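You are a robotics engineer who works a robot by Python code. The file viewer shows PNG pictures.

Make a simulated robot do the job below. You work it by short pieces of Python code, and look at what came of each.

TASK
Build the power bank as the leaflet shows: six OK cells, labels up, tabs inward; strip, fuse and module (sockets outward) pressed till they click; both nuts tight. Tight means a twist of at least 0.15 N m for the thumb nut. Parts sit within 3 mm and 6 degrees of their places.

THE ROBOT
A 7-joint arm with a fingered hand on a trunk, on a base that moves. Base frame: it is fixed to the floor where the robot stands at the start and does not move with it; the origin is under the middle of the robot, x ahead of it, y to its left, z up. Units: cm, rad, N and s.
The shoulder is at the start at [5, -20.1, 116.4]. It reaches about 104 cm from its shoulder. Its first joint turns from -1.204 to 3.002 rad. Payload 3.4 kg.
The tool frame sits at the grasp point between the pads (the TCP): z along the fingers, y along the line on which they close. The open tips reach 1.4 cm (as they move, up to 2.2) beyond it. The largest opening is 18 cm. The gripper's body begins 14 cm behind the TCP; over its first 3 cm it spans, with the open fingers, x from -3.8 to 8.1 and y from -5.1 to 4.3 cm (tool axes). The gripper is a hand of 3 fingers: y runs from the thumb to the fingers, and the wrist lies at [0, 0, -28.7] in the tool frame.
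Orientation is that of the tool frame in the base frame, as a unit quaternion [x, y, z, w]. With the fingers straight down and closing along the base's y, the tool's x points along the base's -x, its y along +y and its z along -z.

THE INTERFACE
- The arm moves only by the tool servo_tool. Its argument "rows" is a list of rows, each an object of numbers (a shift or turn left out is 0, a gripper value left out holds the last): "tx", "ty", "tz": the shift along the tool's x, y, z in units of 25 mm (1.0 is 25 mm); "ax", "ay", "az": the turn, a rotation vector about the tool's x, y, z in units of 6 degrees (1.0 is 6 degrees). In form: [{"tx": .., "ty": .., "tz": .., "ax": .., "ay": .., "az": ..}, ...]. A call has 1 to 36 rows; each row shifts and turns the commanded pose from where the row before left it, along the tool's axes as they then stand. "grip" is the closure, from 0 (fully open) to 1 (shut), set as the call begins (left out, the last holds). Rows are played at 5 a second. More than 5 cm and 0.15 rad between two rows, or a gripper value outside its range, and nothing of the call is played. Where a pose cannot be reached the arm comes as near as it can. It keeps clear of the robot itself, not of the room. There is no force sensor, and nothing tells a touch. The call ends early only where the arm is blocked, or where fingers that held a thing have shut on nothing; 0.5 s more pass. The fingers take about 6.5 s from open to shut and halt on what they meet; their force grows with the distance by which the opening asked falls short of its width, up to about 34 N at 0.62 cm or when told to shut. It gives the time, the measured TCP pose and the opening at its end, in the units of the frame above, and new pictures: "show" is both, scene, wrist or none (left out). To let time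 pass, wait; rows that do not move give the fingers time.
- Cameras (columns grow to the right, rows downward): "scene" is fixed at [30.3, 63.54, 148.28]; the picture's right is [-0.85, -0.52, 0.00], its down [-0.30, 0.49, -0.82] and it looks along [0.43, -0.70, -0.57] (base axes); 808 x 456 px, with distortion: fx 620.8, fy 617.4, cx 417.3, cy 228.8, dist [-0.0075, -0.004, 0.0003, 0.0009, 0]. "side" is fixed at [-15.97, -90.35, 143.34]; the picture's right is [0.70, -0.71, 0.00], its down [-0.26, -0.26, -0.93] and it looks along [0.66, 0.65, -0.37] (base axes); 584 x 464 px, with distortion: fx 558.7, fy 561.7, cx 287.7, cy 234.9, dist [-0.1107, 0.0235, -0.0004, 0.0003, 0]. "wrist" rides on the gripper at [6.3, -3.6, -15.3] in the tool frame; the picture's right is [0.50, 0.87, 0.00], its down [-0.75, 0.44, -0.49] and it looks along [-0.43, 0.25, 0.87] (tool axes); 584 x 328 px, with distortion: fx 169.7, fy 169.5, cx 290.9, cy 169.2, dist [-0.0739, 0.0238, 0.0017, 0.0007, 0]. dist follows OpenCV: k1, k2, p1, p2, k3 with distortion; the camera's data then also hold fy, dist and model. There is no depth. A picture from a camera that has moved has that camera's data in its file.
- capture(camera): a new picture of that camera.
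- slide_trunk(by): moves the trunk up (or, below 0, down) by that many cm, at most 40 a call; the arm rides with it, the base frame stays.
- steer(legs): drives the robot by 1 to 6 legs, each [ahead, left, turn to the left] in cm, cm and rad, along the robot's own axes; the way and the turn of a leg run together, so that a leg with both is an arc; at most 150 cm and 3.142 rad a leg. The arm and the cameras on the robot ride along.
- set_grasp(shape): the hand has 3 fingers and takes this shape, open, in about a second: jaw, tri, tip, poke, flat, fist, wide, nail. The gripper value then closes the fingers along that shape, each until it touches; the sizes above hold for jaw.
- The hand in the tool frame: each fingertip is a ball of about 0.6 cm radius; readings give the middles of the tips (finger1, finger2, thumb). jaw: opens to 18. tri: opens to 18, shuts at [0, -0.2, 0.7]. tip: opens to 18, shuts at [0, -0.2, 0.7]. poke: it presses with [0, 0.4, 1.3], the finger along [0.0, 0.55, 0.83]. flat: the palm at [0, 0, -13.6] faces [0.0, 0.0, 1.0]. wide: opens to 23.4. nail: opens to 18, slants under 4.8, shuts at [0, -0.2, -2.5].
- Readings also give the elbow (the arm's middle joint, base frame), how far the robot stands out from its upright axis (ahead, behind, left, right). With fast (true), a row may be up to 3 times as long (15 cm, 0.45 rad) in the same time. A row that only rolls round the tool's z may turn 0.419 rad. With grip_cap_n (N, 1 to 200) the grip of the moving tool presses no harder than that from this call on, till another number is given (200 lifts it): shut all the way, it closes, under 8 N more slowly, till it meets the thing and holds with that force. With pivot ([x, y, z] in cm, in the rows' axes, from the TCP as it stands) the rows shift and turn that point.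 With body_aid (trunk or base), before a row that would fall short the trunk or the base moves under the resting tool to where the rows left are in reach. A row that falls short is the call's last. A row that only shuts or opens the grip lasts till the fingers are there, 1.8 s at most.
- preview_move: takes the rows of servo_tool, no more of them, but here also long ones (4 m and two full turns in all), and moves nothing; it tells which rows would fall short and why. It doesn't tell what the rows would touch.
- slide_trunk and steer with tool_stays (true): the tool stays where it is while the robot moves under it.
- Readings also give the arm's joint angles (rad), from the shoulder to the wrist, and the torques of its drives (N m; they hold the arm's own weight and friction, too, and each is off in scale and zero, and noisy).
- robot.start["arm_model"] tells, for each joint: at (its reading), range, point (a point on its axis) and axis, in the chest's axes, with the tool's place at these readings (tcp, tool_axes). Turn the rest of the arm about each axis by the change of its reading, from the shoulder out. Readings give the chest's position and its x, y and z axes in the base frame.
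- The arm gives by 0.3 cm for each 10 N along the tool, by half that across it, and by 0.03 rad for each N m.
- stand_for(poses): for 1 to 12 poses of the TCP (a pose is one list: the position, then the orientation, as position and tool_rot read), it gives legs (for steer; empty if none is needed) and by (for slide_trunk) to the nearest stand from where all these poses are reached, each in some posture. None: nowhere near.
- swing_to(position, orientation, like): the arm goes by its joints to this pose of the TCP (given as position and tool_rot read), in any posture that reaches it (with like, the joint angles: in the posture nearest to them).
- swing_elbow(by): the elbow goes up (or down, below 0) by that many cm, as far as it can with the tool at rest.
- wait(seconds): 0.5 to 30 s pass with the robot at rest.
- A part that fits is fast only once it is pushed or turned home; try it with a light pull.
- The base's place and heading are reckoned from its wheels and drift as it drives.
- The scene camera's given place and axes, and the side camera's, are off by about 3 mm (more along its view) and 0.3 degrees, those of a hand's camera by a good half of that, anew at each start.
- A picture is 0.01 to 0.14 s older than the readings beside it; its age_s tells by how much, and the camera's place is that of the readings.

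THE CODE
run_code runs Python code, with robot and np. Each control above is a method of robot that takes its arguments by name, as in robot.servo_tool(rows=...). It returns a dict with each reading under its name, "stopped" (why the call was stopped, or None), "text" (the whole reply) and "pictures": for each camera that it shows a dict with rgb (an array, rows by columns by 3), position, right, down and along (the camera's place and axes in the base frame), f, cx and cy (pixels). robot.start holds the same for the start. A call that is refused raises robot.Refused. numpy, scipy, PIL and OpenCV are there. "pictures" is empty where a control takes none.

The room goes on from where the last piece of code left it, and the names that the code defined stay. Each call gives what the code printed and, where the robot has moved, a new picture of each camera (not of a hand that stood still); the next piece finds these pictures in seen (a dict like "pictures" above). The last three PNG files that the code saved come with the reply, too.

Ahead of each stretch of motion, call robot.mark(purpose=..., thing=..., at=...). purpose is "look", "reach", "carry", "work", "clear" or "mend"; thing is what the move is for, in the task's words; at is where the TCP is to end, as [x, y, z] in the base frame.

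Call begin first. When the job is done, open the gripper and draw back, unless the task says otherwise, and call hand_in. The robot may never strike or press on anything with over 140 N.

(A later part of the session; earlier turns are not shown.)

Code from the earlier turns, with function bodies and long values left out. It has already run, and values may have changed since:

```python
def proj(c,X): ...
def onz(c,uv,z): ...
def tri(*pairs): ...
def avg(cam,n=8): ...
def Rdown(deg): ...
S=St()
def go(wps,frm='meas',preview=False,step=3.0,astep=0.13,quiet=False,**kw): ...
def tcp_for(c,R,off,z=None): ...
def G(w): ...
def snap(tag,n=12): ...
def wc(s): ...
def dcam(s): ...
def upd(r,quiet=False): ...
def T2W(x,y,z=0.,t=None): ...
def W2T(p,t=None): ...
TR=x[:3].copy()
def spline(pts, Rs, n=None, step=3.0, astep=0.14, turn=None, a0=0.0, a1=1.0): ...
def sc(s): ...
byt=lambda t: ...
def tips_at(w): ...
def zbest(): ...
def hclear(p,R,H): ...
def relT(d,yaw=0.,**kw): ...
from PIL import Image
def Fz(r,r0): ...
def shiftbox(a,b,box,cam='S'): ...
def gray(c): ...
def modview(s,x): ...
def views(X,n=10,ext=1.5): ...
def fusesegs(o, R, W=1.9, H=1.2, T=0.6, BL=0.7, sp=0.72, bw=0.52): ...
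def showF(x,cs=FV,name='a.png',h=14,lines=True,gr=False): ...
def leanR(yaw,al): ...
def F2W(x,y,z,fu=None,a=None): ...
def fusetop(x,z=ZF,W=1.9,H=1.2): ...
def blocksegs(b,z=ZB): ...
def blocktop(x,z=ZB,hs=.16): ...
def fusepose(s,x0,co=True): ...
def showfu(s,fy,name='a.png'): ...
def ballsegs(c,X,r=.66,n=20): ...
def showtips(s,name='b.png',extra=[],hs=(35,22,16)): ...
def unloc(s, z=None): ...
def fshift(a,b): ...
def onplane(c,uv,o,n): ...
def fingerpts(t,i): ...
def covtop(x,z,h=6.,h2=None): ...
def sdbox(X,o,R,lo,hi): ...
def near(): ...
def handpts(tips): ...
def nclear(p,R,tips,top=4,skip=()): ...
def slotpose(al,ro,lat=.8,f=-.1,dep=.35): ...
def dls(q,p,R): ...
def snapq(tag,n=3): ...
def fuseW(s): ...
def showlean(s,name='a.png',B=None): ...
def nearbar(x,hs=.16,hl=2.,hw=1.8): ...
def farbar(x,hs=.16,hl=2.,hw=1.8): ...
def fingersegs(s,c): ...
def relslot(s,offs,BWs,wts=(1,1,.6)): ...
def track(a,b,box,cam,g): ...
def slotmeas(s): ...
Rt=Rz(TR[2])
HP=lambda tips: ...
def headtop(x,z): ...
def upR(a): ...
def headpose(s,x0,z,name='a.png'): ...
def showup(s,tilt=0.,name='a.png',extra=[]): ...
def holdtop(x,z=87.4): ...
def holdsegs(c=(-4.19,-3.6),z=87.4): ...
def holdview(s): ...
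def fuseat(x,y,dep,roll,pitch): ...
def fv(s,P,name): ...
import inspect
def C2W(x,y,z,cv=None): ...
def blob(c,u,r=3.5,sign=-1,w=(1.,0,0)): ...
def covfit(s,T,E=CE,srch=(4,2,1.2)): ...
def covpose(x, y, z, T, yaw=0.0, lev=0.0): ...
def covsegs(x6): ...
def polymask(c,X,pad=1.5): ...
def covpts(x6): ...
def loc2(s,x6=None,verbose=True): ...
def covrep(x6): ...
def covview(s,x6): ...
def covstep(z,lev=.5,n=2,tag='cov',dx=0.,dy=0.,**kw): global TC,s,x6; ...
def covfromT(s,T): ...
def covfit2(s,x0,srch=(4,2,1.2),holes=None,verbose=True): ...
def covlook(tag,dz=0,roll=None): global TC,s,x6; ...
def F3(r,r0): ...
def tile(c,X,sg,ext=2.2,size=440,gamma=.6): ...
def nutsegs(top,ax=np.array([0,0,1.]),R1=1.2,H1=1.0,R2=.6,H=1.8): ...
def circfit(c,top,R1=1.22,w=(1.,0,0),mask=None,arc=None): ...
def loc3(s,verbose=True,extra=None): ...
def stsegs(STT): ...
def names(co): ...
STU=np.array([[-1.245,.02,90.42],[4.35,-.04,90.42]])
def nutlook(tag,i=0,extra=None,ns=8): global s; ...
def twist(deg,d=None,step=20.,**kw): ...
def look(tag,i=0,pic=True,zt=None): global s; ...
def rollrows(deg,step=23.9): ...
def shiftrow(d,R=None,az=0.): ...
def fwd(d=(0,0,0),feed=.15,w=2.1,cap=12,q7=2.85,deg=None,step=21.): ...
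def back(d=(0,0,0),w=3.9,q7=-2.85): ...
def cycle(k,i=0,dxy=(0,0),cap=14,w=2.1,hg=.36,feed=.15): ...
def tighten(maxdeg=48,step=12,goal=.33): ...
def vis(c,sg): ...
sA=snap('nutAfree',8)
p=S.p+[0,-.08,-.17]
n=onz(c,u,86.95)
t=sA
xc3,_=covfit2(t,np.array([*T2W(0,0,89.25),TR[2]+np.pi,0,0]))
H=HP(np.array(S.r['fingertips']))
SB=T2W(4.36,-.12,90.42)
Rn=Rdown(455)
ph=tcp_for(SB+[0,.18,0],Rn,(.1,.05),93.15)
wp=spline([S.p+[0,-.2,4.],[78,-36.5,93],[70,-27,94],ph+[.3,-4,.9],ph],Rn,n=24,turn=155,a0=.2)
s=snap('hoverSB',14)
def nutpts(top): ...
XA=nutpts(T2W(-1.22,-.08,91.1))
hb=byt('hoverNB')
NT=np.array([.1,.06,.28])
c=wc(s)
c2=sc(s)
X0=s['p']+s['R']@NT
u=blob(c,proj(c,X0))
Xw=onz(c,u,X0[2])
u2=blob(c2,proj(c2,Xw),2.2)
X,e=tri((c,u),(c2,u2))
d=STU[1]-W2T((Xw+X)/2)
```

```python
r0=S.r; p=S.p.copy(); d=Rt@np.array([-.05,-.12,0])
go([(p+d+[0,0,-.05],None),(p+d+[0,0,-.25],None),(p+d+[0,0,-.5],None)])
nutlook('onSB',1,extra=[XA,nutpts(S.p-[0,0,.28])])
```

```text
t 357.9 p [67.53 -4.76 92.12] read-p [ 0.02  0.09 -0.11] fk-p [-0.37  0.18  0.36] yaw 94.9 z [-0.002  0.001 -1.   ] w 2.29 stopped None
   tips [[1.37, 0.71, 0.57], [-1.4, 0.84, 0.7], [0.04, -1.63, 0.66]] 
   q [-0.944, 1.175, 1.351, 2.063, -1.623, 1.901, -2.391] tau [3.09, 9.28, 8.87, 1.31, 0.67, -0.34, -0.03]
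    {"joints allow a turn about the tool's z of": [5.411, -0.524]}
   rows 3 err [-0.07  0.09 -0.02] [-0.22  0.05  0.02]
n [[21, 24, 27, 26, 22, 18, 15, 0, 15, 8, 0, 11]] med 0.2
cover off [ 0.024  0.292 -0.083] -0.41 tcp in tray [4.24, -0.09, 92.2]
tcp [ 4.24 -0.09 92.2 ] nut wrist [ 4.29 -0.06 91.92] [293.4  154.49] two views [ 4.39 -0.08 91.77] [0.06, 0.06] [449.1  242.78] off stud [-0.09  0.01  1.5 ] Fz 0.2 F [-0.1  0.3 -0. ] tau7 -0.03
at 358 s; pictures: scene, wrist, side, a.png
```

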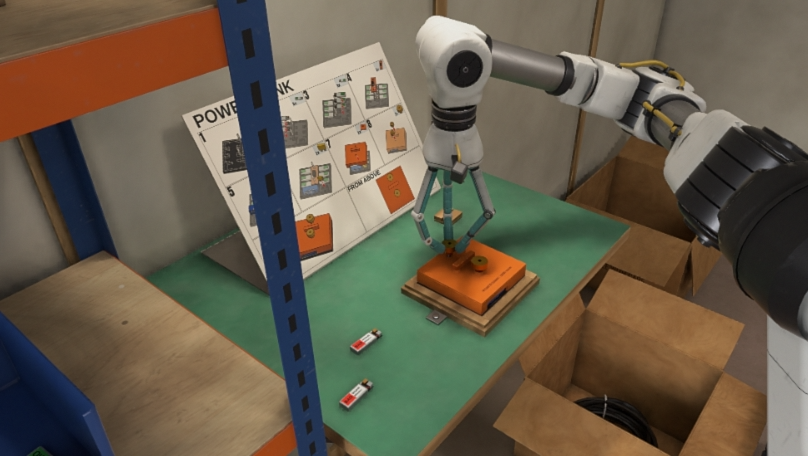

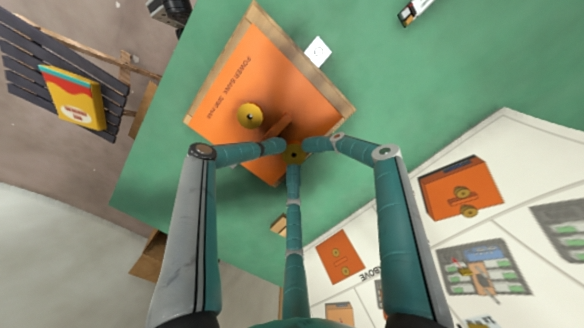

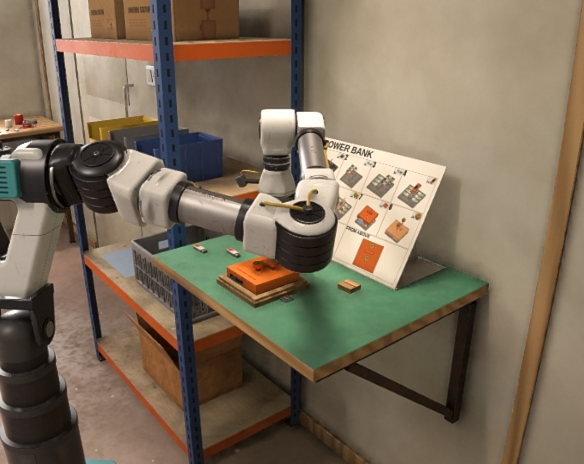

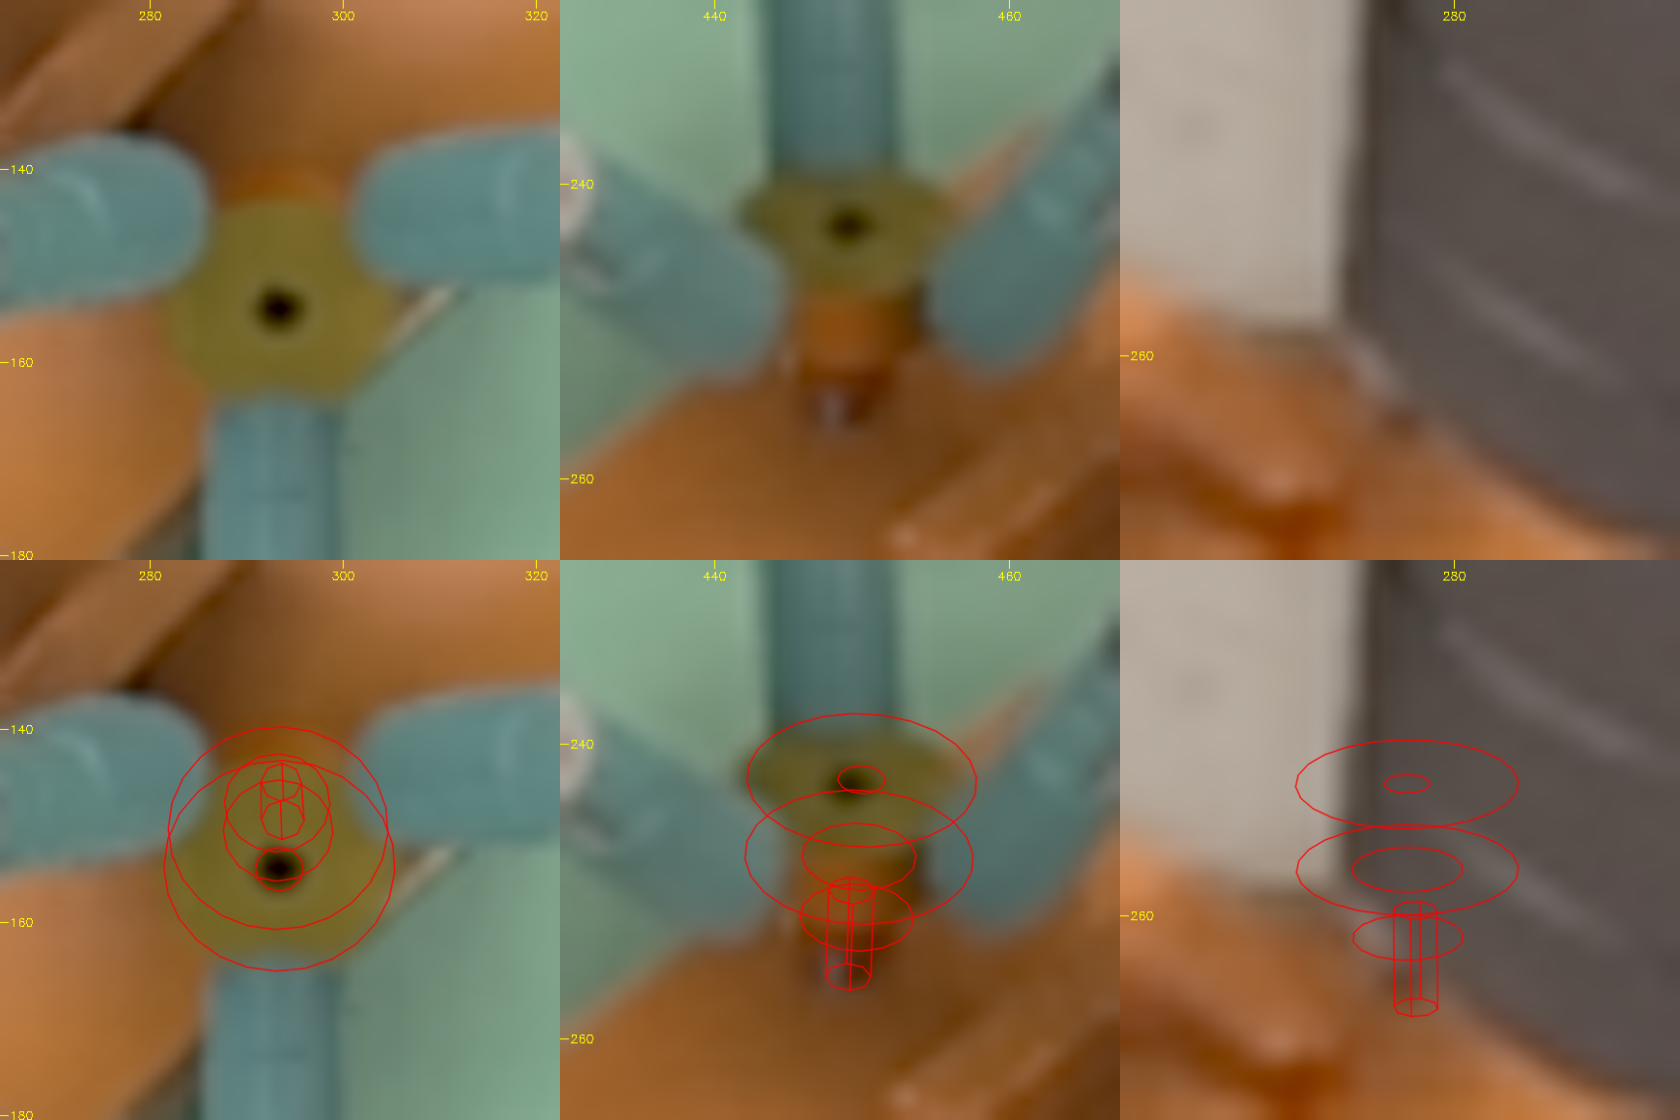

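```python
robot.mark(purpose='work',thing='thumb nut',at=[float(S.p[0]),float(S.p[1]),91.35])
deg=np.degrees(2.85-S.r['joint angles'][6])
upd(robot.servo_tool(rows=[shiftrow((.04,.01,-.22)),shiftrow((.02,.01,-.2)),shiftrow((0,0,-.1),az=7),shiftrow((0,0,-.05),az=8)]+rollrows(deg-15,21)))
ZT=[91.36]; look('fwdB1',1)
L=handpts(tips_at(3.9)); P=np.array([l[1] for l in L]); rr=np.array([l[2] for l in L]); rad_=np.hypot(P[:,0],P[:,1]); zz=91.35-P[:,2]
print('clearance to first nut',(np.hypot(np.clip(np.abs(5.6-rad_)-1.25,0,None),np.clip(zz-91.15,0,None))-rr).min())
```

```text
t 362.1 p [67.6  -4.83 91.56] read-p [0.11 0.09 0.06] fk-p [-0.34  0.11  0.45] yaw 154.7 z [-0.005  0.001 -1.   ] w 2.39 stopped None
   tips [[1.51, 0.73, 0.51], [-1.4, 0.84, 0.7], [0.03, -1.57, 0.62]] 
   q [-0.829, 1.159, 1.258, 2.061, -1.662, 1.941, 2.84] tau [3.71, 10.93, 8.32, 1.16, 0.41, -0.35, 0.01]
    {"joints allow a turn about the tool's z of": [0.175, -5.76]}
fwdB1 bore scene [448.28 242.57] pred [449.42 245.04] wrist [293.28 154.43] nut-tcp (tray) [-0.03  0.04  0.  ] h 0.23 F [-1.1 -0.2 -0.3] tau7 0.01 elbow [47.17, -30.96, 108.44]
clearance to first nut 0.49407734791759017
at 362 s; pictures: scene, wrist, side, a.png
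```

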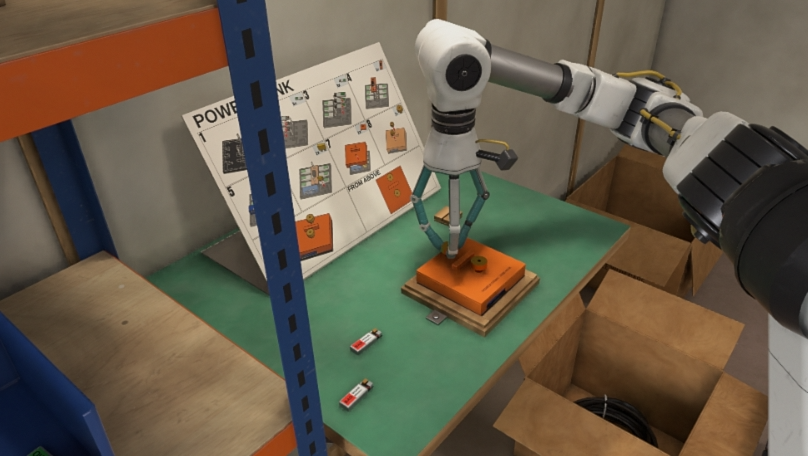

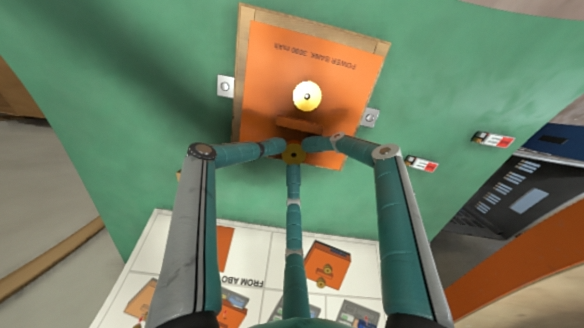

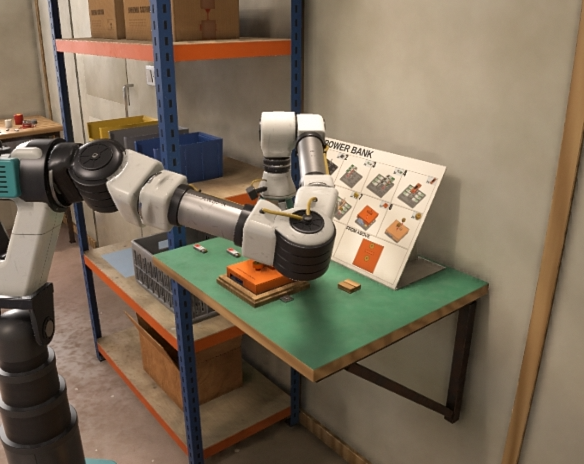

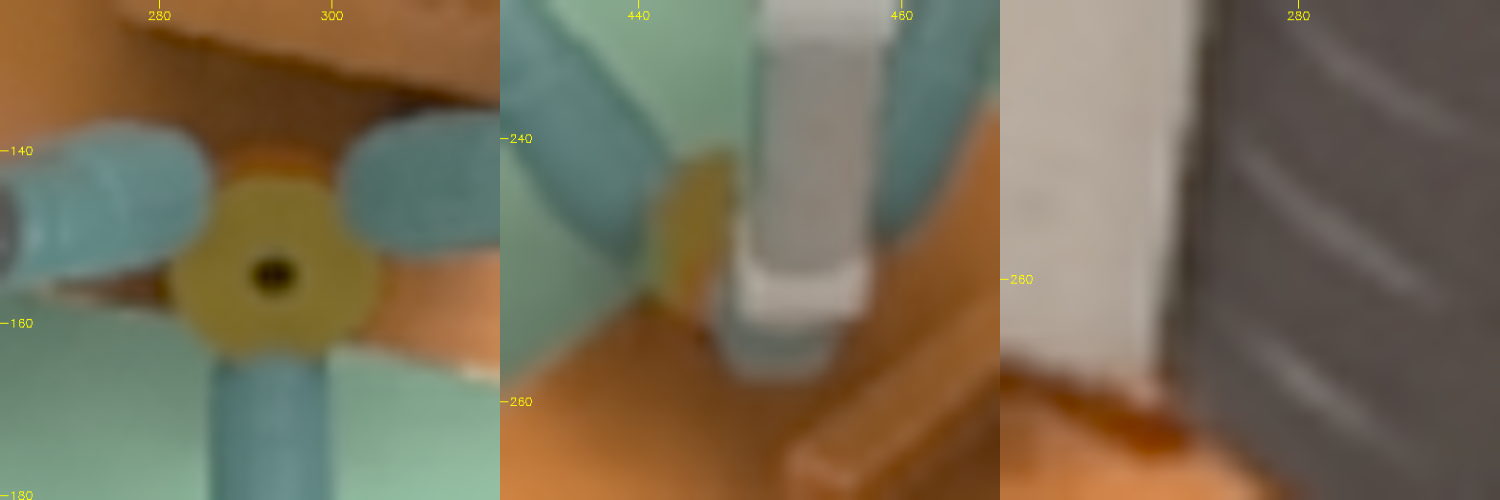

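```python
def cycle(k,i=0,dxy=(0,0),cap=12,w=2.1,hg=.36,feed=.17,zb=91.9):
    up=float(np.clip(zb-zbest(),.15,.6))
    back((dxy[0],dxy[1],up))
    look('back'+k,i,pic=True); Image.open('a.png').save('b.png'); o=s['off']; h=zbest()-ZT[-1]
    fwd((.6*o[0],.6*o[1],float(np.clip(hg-h,-.55,0))),feed=feed,cap=cap,w=w)
    ZT.append(ZT[-1]-.07); look('fwd'+k,i)
cycle('B2',1,feed=.22)
```

```text
t 367.0 p [67.57 -4.73 91.97] read-p [ 0.07 -0.01 -0.04] fk-p [-0.38  0.26  0.11] yaw 120.6 z [-0.005 -0.003 -1.   ] w 3.94 stopped None
   tips [[2.21, 1.34, 0.71], [-2.15, 1.3, 0.81], [0.01, -2.54, 0.72]] 
   q [-0.969, 1.18, 1.358, 2.061, -1.621, 1.888, -2.84] tau [3.74, 10.22, 8.7, 1.13, 0.68, -0.16, 0.0]
    {"joints allow a turn about the tool's z of": [5.76, 0.0]}
backB2 bore scene [448.78 245.31] pred [449.42 245.04] wrist [293.06 153.75] nut-tcp (tray) [0.07 0.   0.  ] h 0.59 F [-0.2  0.4 -1.3] tau7 0.0 elbow [46.9, -31.45, 110.33]
t 371.8 p [67.64 -4.77 91.5 ] read-p [ 0.02 -0.07 -0.02] fk-p [-0.39  0.16  0.31] yaw 154.7 z [-0.009 -0.001 -1.   ] w 2.48 stopped None
   tips [[1.29, 0.7, 0.48], [-1.46, 0.78, 0.62], [-0.01, -1.55, 0.55]] 
   q [-0.827, 1.161, 1.255, 2.058, -1.66, 1.941, 2.841] tau [4.54, 12.63, 8.55, 0.74, 0.37, -0.88, 0.01]
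    {"joints allow a turn about the tool's z of": [0.175, -5.76]}
fwdB2 bore scene [447.11 242.9 ] pred [449.41 245.4 ] wrist [293.01 155.36] nut-tcp (tray) [0.06 0.03 0.  ] h 0.2 F [-2.6 -2.  -1.5] tau7 0.01 elbow [47.32, -31.3, 108.28]
at 372 s; pictures: scene, wrist, side, b.png, a.png
```

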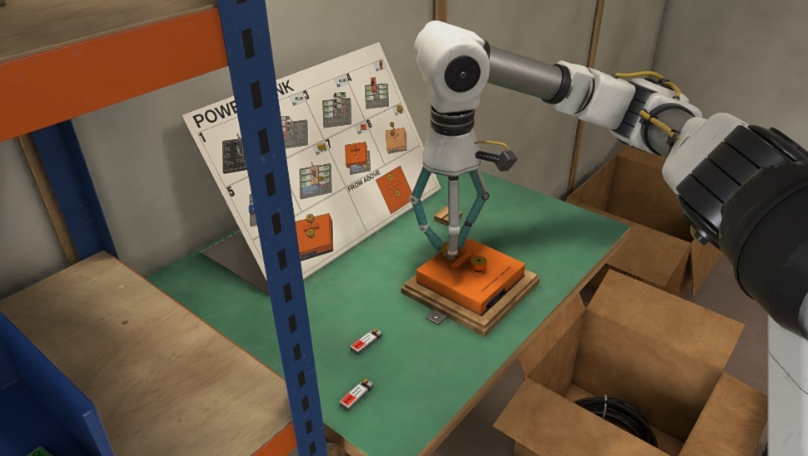

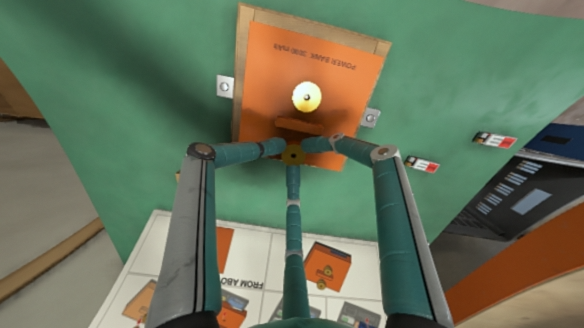

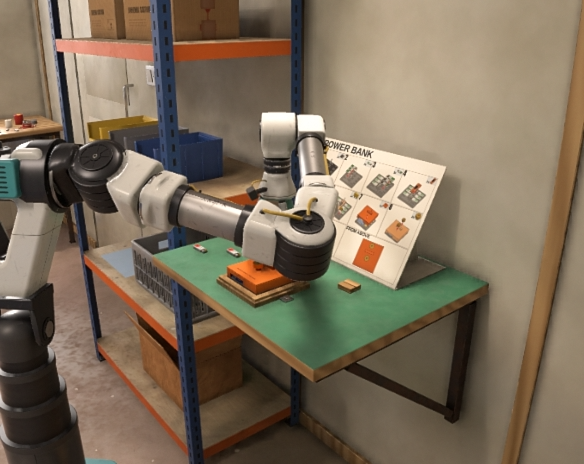

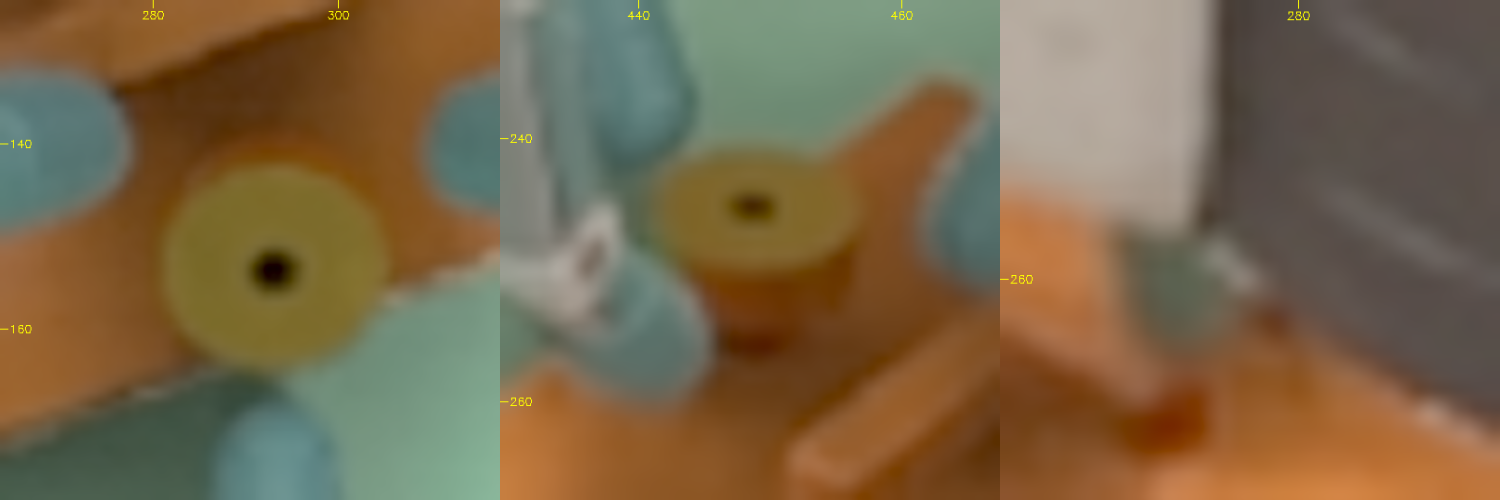

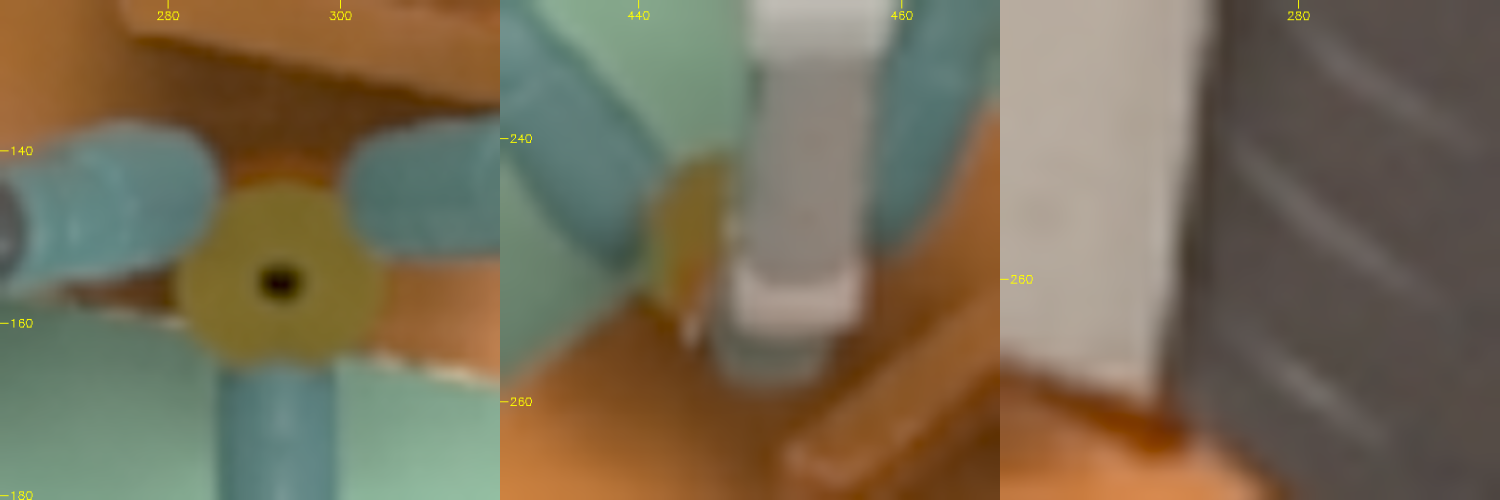

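```python
ZT.append(91.26)
cycle('B3',1,dxy=(-.06,-.02),feed=.17,zb=91.85)
```

```text
t 376.6 p [67.55 -4.99 91.81] read-p [ 0.13  0.25 -0.06] fk-p [-0.29  0.34  0.24] yaw 120.6 z [-0.008 -0.004 -1.   ] w 3.83 stopped None
   tips [[2.13, 1.21, 0.67], [-2.13, 1.27, 0.73], [0.07, -2.63, 0.73]] 
   q [-0.944, 1.176, 1.335, 2.058, -1.63, 1.895, -2.841] tau [3.73, 10.05, 8.51, 1.51, 0.63, -0.12, -0.05]
    {"joints allow a turn about the tool's z of": [5.76, 0.0]}
backB3 bore scene [448.48 245.47] pred [449.4  245.56] wrist [293.61 154.15] nut-tcp (tray) [0.1  0.05 0.  ] h 0.52 F [ 0.   0.4 -0.9] tau7 -0.05 elbow [47.18, -31.82, 109.84]
t 381.3 p [67.83 -4.91 91.52] read-p [-0.04  0.23 -0.1 ] fk-p [-0.45  0.31  0.25] yaw 154.5 z [-0.005 -0.002 -1.   ] w 2.35 stopped None
   tips [[1.42, 0.76, 0.55], [-1.43, 0.78, 0.69], [0.05, -1.66, 0.58]] 
   q [-0.829, 1.161, 1.257, 2.059, -1.662, 1.939, 2.843] tau [4.55, 12.14, 9.22, 1.35, 0.8, -0.3, 0.04]
    {"joints allow a turn about the tool's z of": [0.175, -5.76]}
fwdB3 bore scene [446.27 242.95] pred [449.39 245.92] wrist [293.3  153.74] nut-tcp (tray) [-0.09  0.03  0.  ] h 0.28 F [-0.6 -0.7 -4.2] tau7 0.04 elbow [47.51, -31.22, 108.18]
at 381 s; pictures: scene, wrist, side, b.png, a.png
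```

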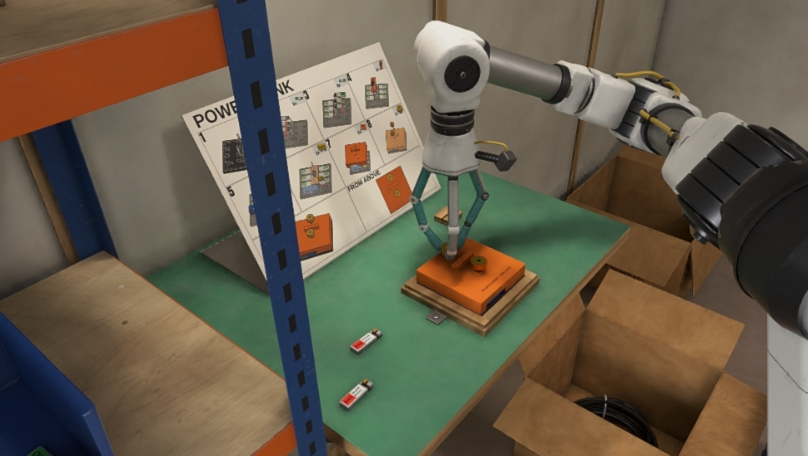

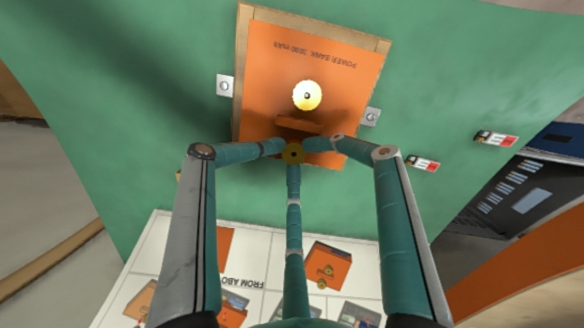

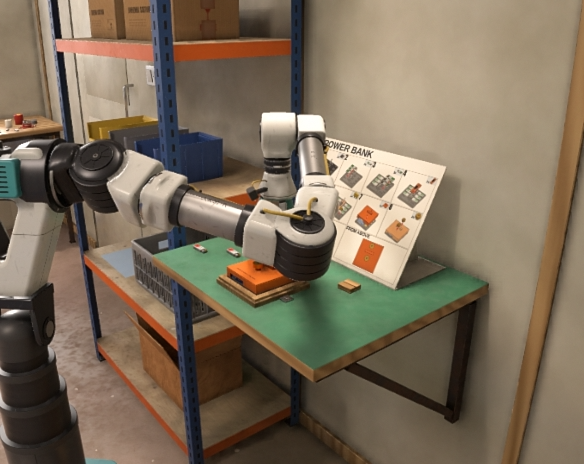

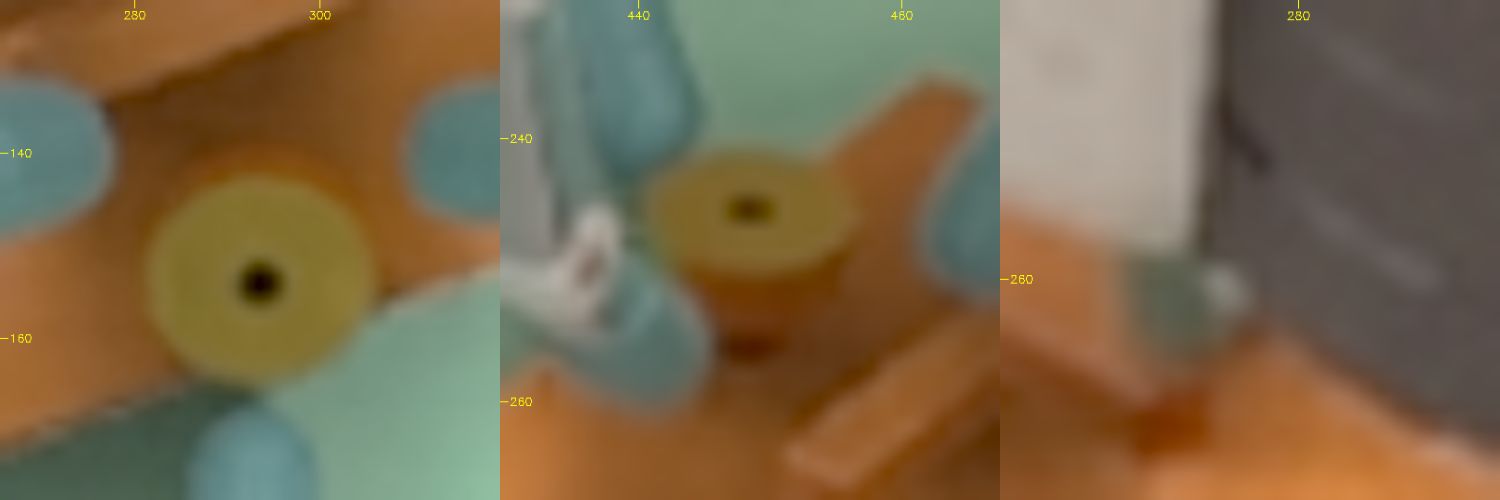

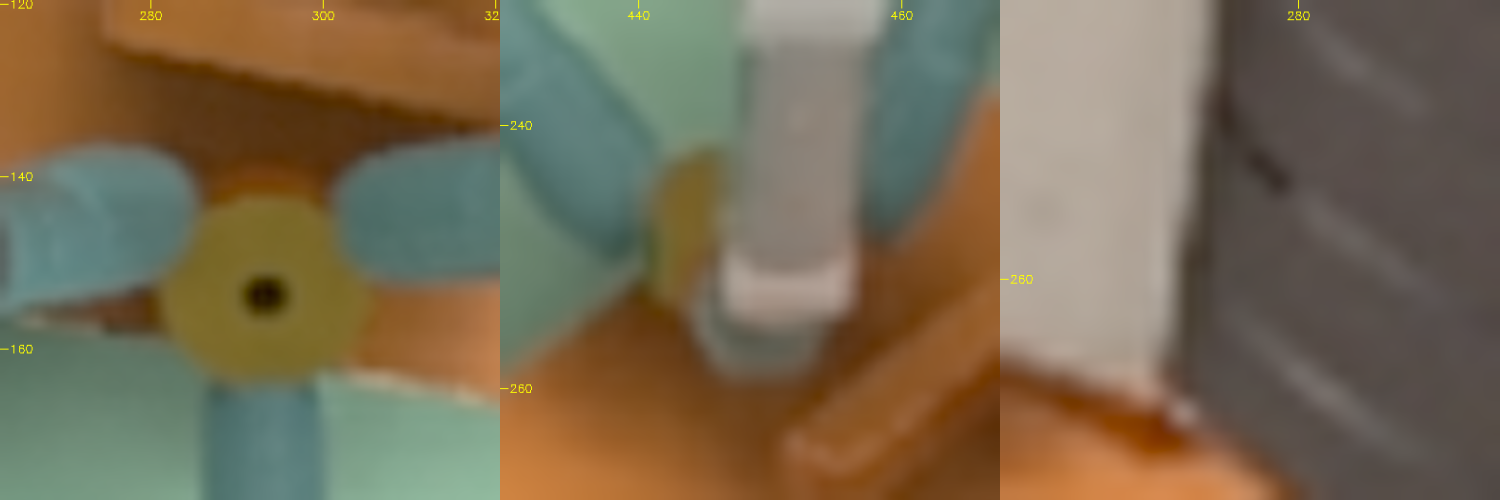

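```python
cycle('B4',1,dxy=(-.05,0),feed=.2,zb=91.82)
```

```text
t 386.1 p [67.68 -4.83 91.86] read-p [-0.25  0.19 -0.04] fk-p [-0.33  0.17  0.25] yaw 120.7 z [-0.005 -0.004 -1.   ] w 4.01 stopped None
   tips [[2.2, 1.29, 0.69], [-2.25, 1.36, 0.65], [0.04, -2.52, 0.66]] 
   q [-0.93, 1.176, 1.323, 2.059, -1.635, 1.899, -2.841] tau [3.76, 10.42, 8.81, 1.01, 0.71, -0.05, -0.02]
    {"joints allow a turn about the tool's z of": [5.76, 0.0]}
backB4 bore scene [448.51 245.74] pred [449.39 245.92] wrist [293.03 153.34] nut-tcp (tray) [0.05 0.01 0.  ] h 0.65 F [-0.1  0.7 -1.9] tau7 -0.02 elbow [47.33, -31.37, 109.64]
t 390.8 p [67.69 -4.83 91.37] read-p [0.11 0.16 0.02] fk-p [-0.56  0.29  0.4 ] yaw 154.5 z [-0.007  0.001 -1.   ] w 2.37 stopped None
   tips [[1.27, 0.67, 0.49], [-1.27, 0.78, 0.59], [-0.04, -1.63, 0.56]] 
   q [-0.796, 1.154, 1.232, 2.059, -1.67, 1.951, 2.84] tau [3.51, 11.07, 8.64, 1.04, 0.34, 0.1, 0.07]
    {"joints allow a turn about the tool's z of": [0.175, -5.76]}
fwdB4 bore scene [446.87 242.85] pred [449.38 246.28] wrist [292.45 154.26] nut-tcp (tray) [-0.02 -0.04  0.  ] h 0.26 F [-0.7  1.5 -1.7] tau7 0.07 elbow [47.24, -30.9, 107.67]
at 391 s; pictures: scene, wrist, side, b.png, a.png
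```

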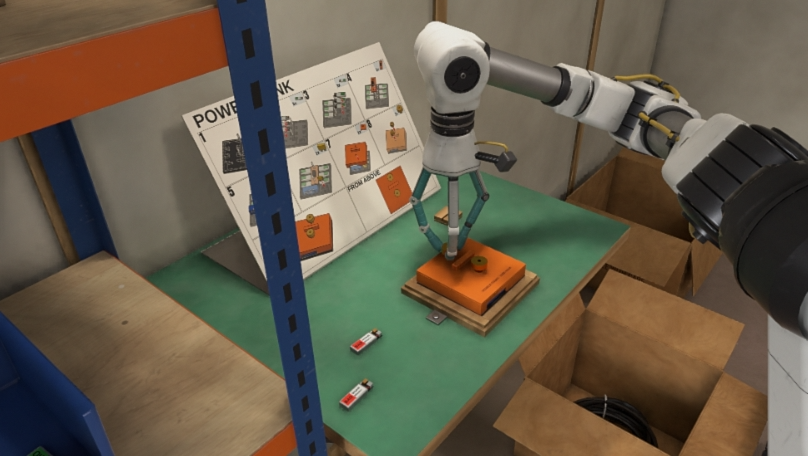

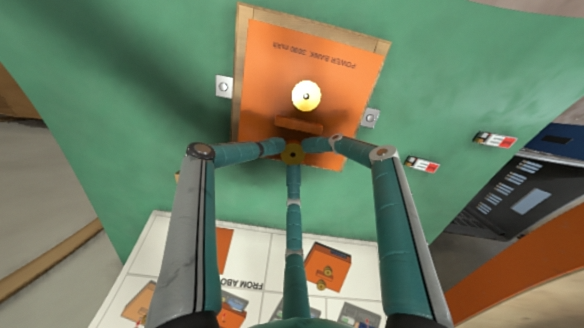

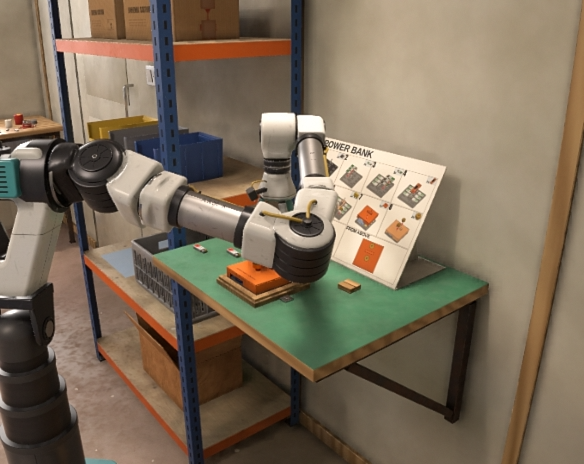

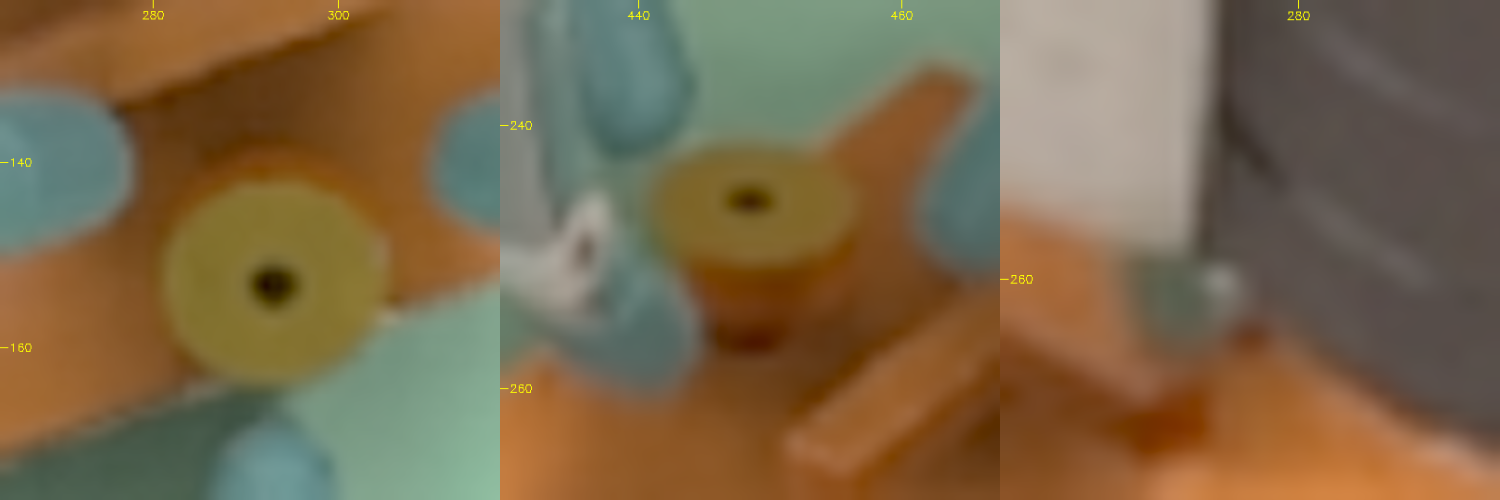

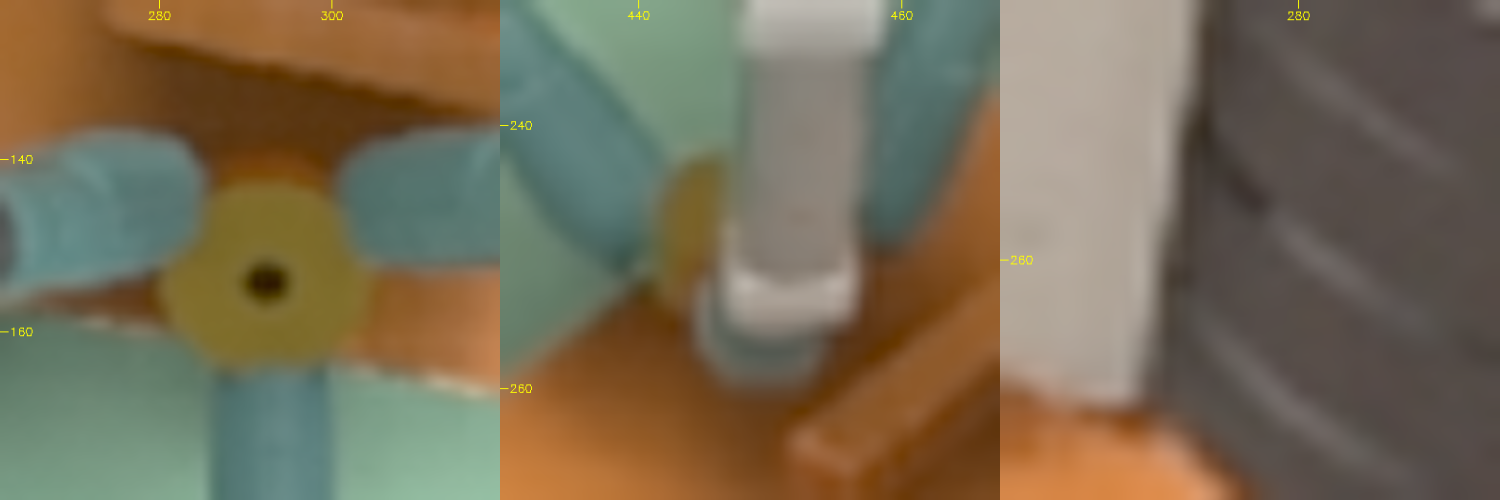

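```python
back((0,0,float(np.clip(91.8-zbest(),.15,.6))))
look('backB5',1); Image.open('a.png').save('b.png'); o=s['off']; h=zbest()-91.14
upd(robot.servo_tool(rows=[shiftrow((.6*o[0],.6*o[1],.26-h)),{},{},{},{},shiftrow((0,0,-.06),az=7)]+rollrows(33,17),grip=G(1.6),grip_cap_n=30))
def defl(r):
    t=np.array(r['fingertips']); a=np.degrees(np.arctan2(t[:,1],t[:,0])); return float((30-a[0]+150-a[1])/2)
print('deflection',defl(S.r))
while S.r['joint torques'][6]<.1 and defl(S.r)<9 and S.r['joint angles'][6]<1.9 and not S.r['stopped']:
    r=upd(robot.servo_tool(rows=rollrows(40,14)),quiet=True); print('t',r['time_s'],'tau7',r['joint torques'][6],'q7',r['joint angles'][6],'w',r['grip_width'],r['fingertips'],round(defl(r),1),(Rt.T@F3(r,r0)).round(1))
look('firmB',1)
```

```text
t 395.6 p [67.71 -4.86 91.75] read-p [-0.14  0.05 -0.04] fk-p [-0.57  0.2   0.34] yaw 120.7 z [-0.006 -0.004 -1.   ] w 3.93 stopped None
   tips [[2.24, 1.25, 0.67], [-2.31, 1.29, 0.77], [-0.01, -2.59, 0.68]] 
   q [-0.934, 1.176, 1.326, 2.058, -1.635, 1.899, -2.843] tau [3.46, 10.0, 7.96, 1.01, 0.58, -0.04, -0.04]
    {"joints allow a turn about the tool's z of": [5.76, 0.0]}
backB5 bore scene [449.   246.27] pred [449.38 246.28] wrist [292.82 152.74] nut-tcp (tray) [-0.04  0.02  0.  ] h 0.61 F [-0.   0.6  0.3] tau7 -0.04 elbow [47.21, -31.74, 109.69]
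t 397.6 p [67.68 -4.89 91.55] read-p [ 0.06  0.13 -0.24] fk-p [-0.34  0.22 -0.04] yaw 80.5 z [-0.007 -0.001 -1.   ] w 2.58 stopped None
   tips [[1.2, 0.72, 0.57], [-0.97, 0.84, 0.53], [0.03, -1.56, 0.5]] 
   q [-0.927, 1.171, 1.316, 2.058, -1.639, 1.895, -2.147] tau [3.26, 9.86, 7.95, 2.09, 1.23, -0.29, -0.01]
    {"joints allow a turn about the tool's z of": [5.061, -0.698]}
deflection 4.9640656453953085
t 398.8 tau7 0.02 q7 -1.443 w 2.59 [[1.16, 0.84, 0.59], [-1.12, 0.8, 0.54], [0.03, -1.56, 0.5]] -0.2 [ 2.7 -4.2 -2.7]
t 399.8 tau7 0.0 q7 -0.749 w 2.58 [[1.16, 0.84, 0.59], [-1.12, 0.8, 0.54], [0.03, -1.56, 0.5]] -0.2 [ 1.6 -6.  -1.2]
t 400.9 tau7 0.04 q7 -0.052 w 2.59 [[1.16, 0.84, 0.59], [-1.12, 0.8, 0.54], [0.02, -1.61, 0.48]] -0.2 [-0.7 -4.9 -0.9]
t 402.0 tau7 -0.01 q7 0.649 w 2.64 [[1.26, 0.68, 0.64], [-1.1, 0.68, 0.47], [0.02, -1.61, 0.48]] 1.7 [-1.5 -3.5 -0. ]
t 403.1 tau7 0.08 q7 1.34 w 2.56 [[1.31, 0.59, 0.62], [-1.1, 0.68, 0.47], [-0.09, -1.77, 0.5]] 3.7 [-3.6  0.  -1.5]
t 404.5 tau7 0.22 q7 2.032 w 2.63 [[1.46, 0.34, 0.52], [-0.84, 0.77, 0.5], [-0.09, -1.77, 0.5]] 14.7 [ 0.2  4.2 -2.5]
firmB bore scene [449.13 245.73] pred [449.38 246.28] wrist [291.2  152.15] nut-tcp (tray) [-0.02 -0.33  0.  ] h 0.2 F [ 0.2  4.2 -2.5] tau7 0.22 elbow [47.12, -31.06, 108.26]
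at 404 s; pictures: scene, wrist, side, b.png, a.png
```

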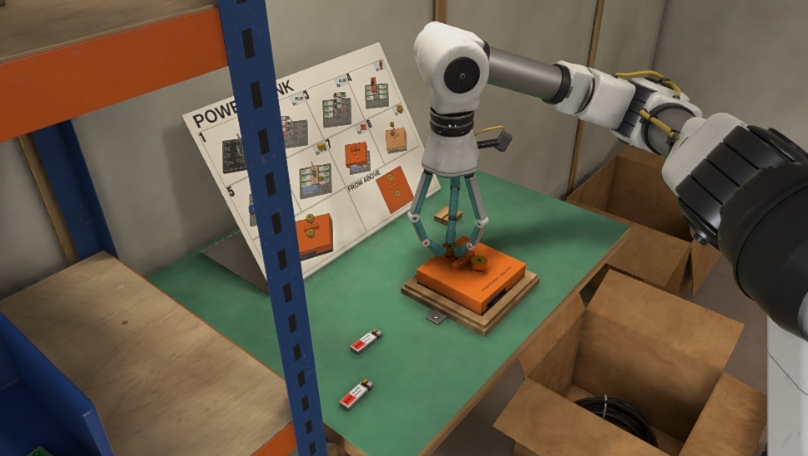

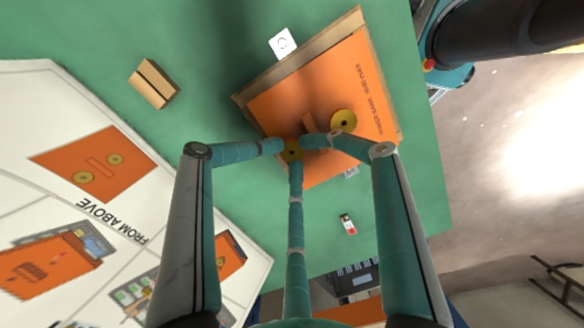

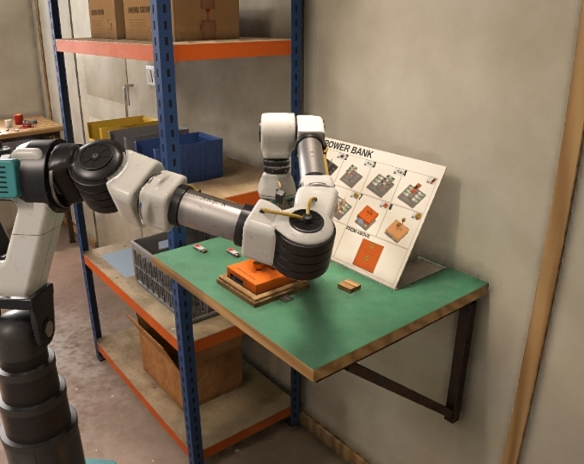

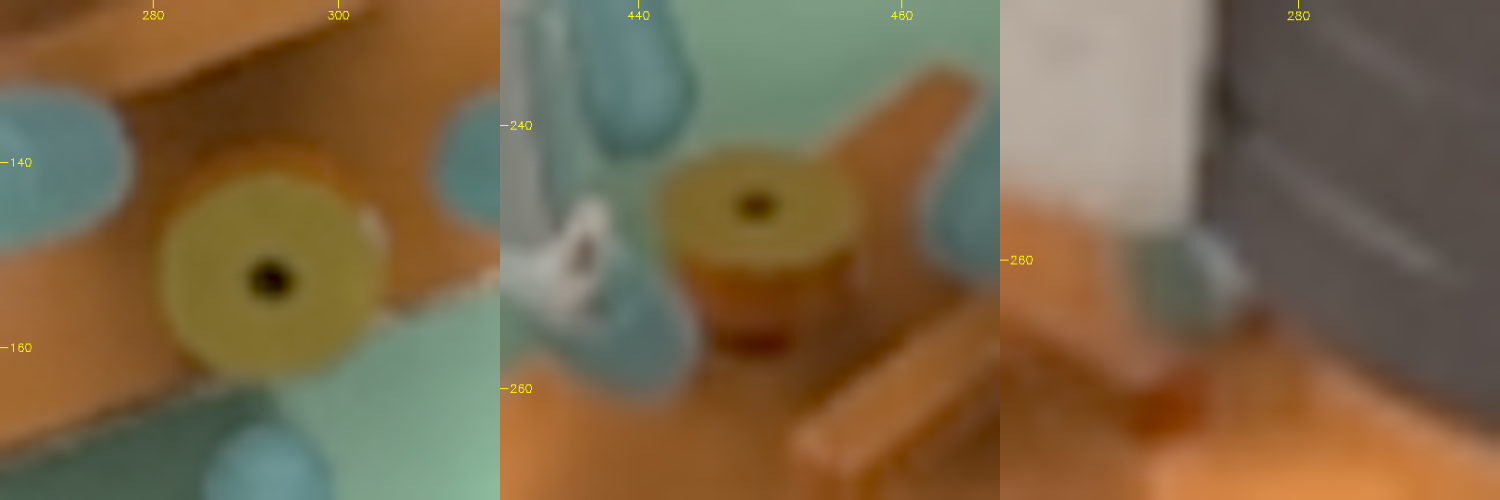

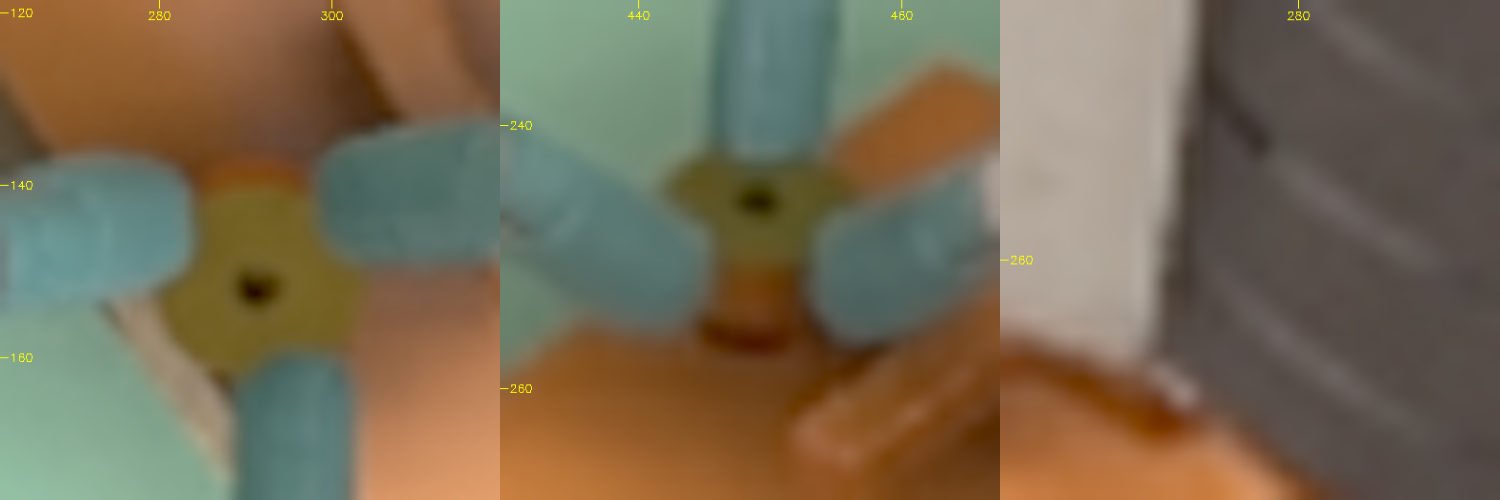

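```python
tighten(20,10,goal=.31)
look('tightB',1)
```

```text
10 t 405.5 tau7 0.26 q7 2.201 w 2.61 [[1.4, 0.41, 0.49], [-0.9, 0.65, 0.48], [-0.09, -1.77, 0.5]] None
20 t 406.5 tau7 0.4 q7 2.375 w 2.61 [[1.4, 0.41, 0.49], [-0.88, 0.81, 0.49], [-0.09, -1.77, 0.5]] None
tightB bore scene [449.18 245.89] pred [449.38 246.28] wrist [291.49 152.11] nut-tcp (tray) [-0.13 -0.27  0.  ] h 0.24 F [ 0.3  3.6 -2.3] tau7 0.4 elbow [47.55, -31.2, 108.15]
at 406 s; pictures: scene, wrist, side, a.png
```

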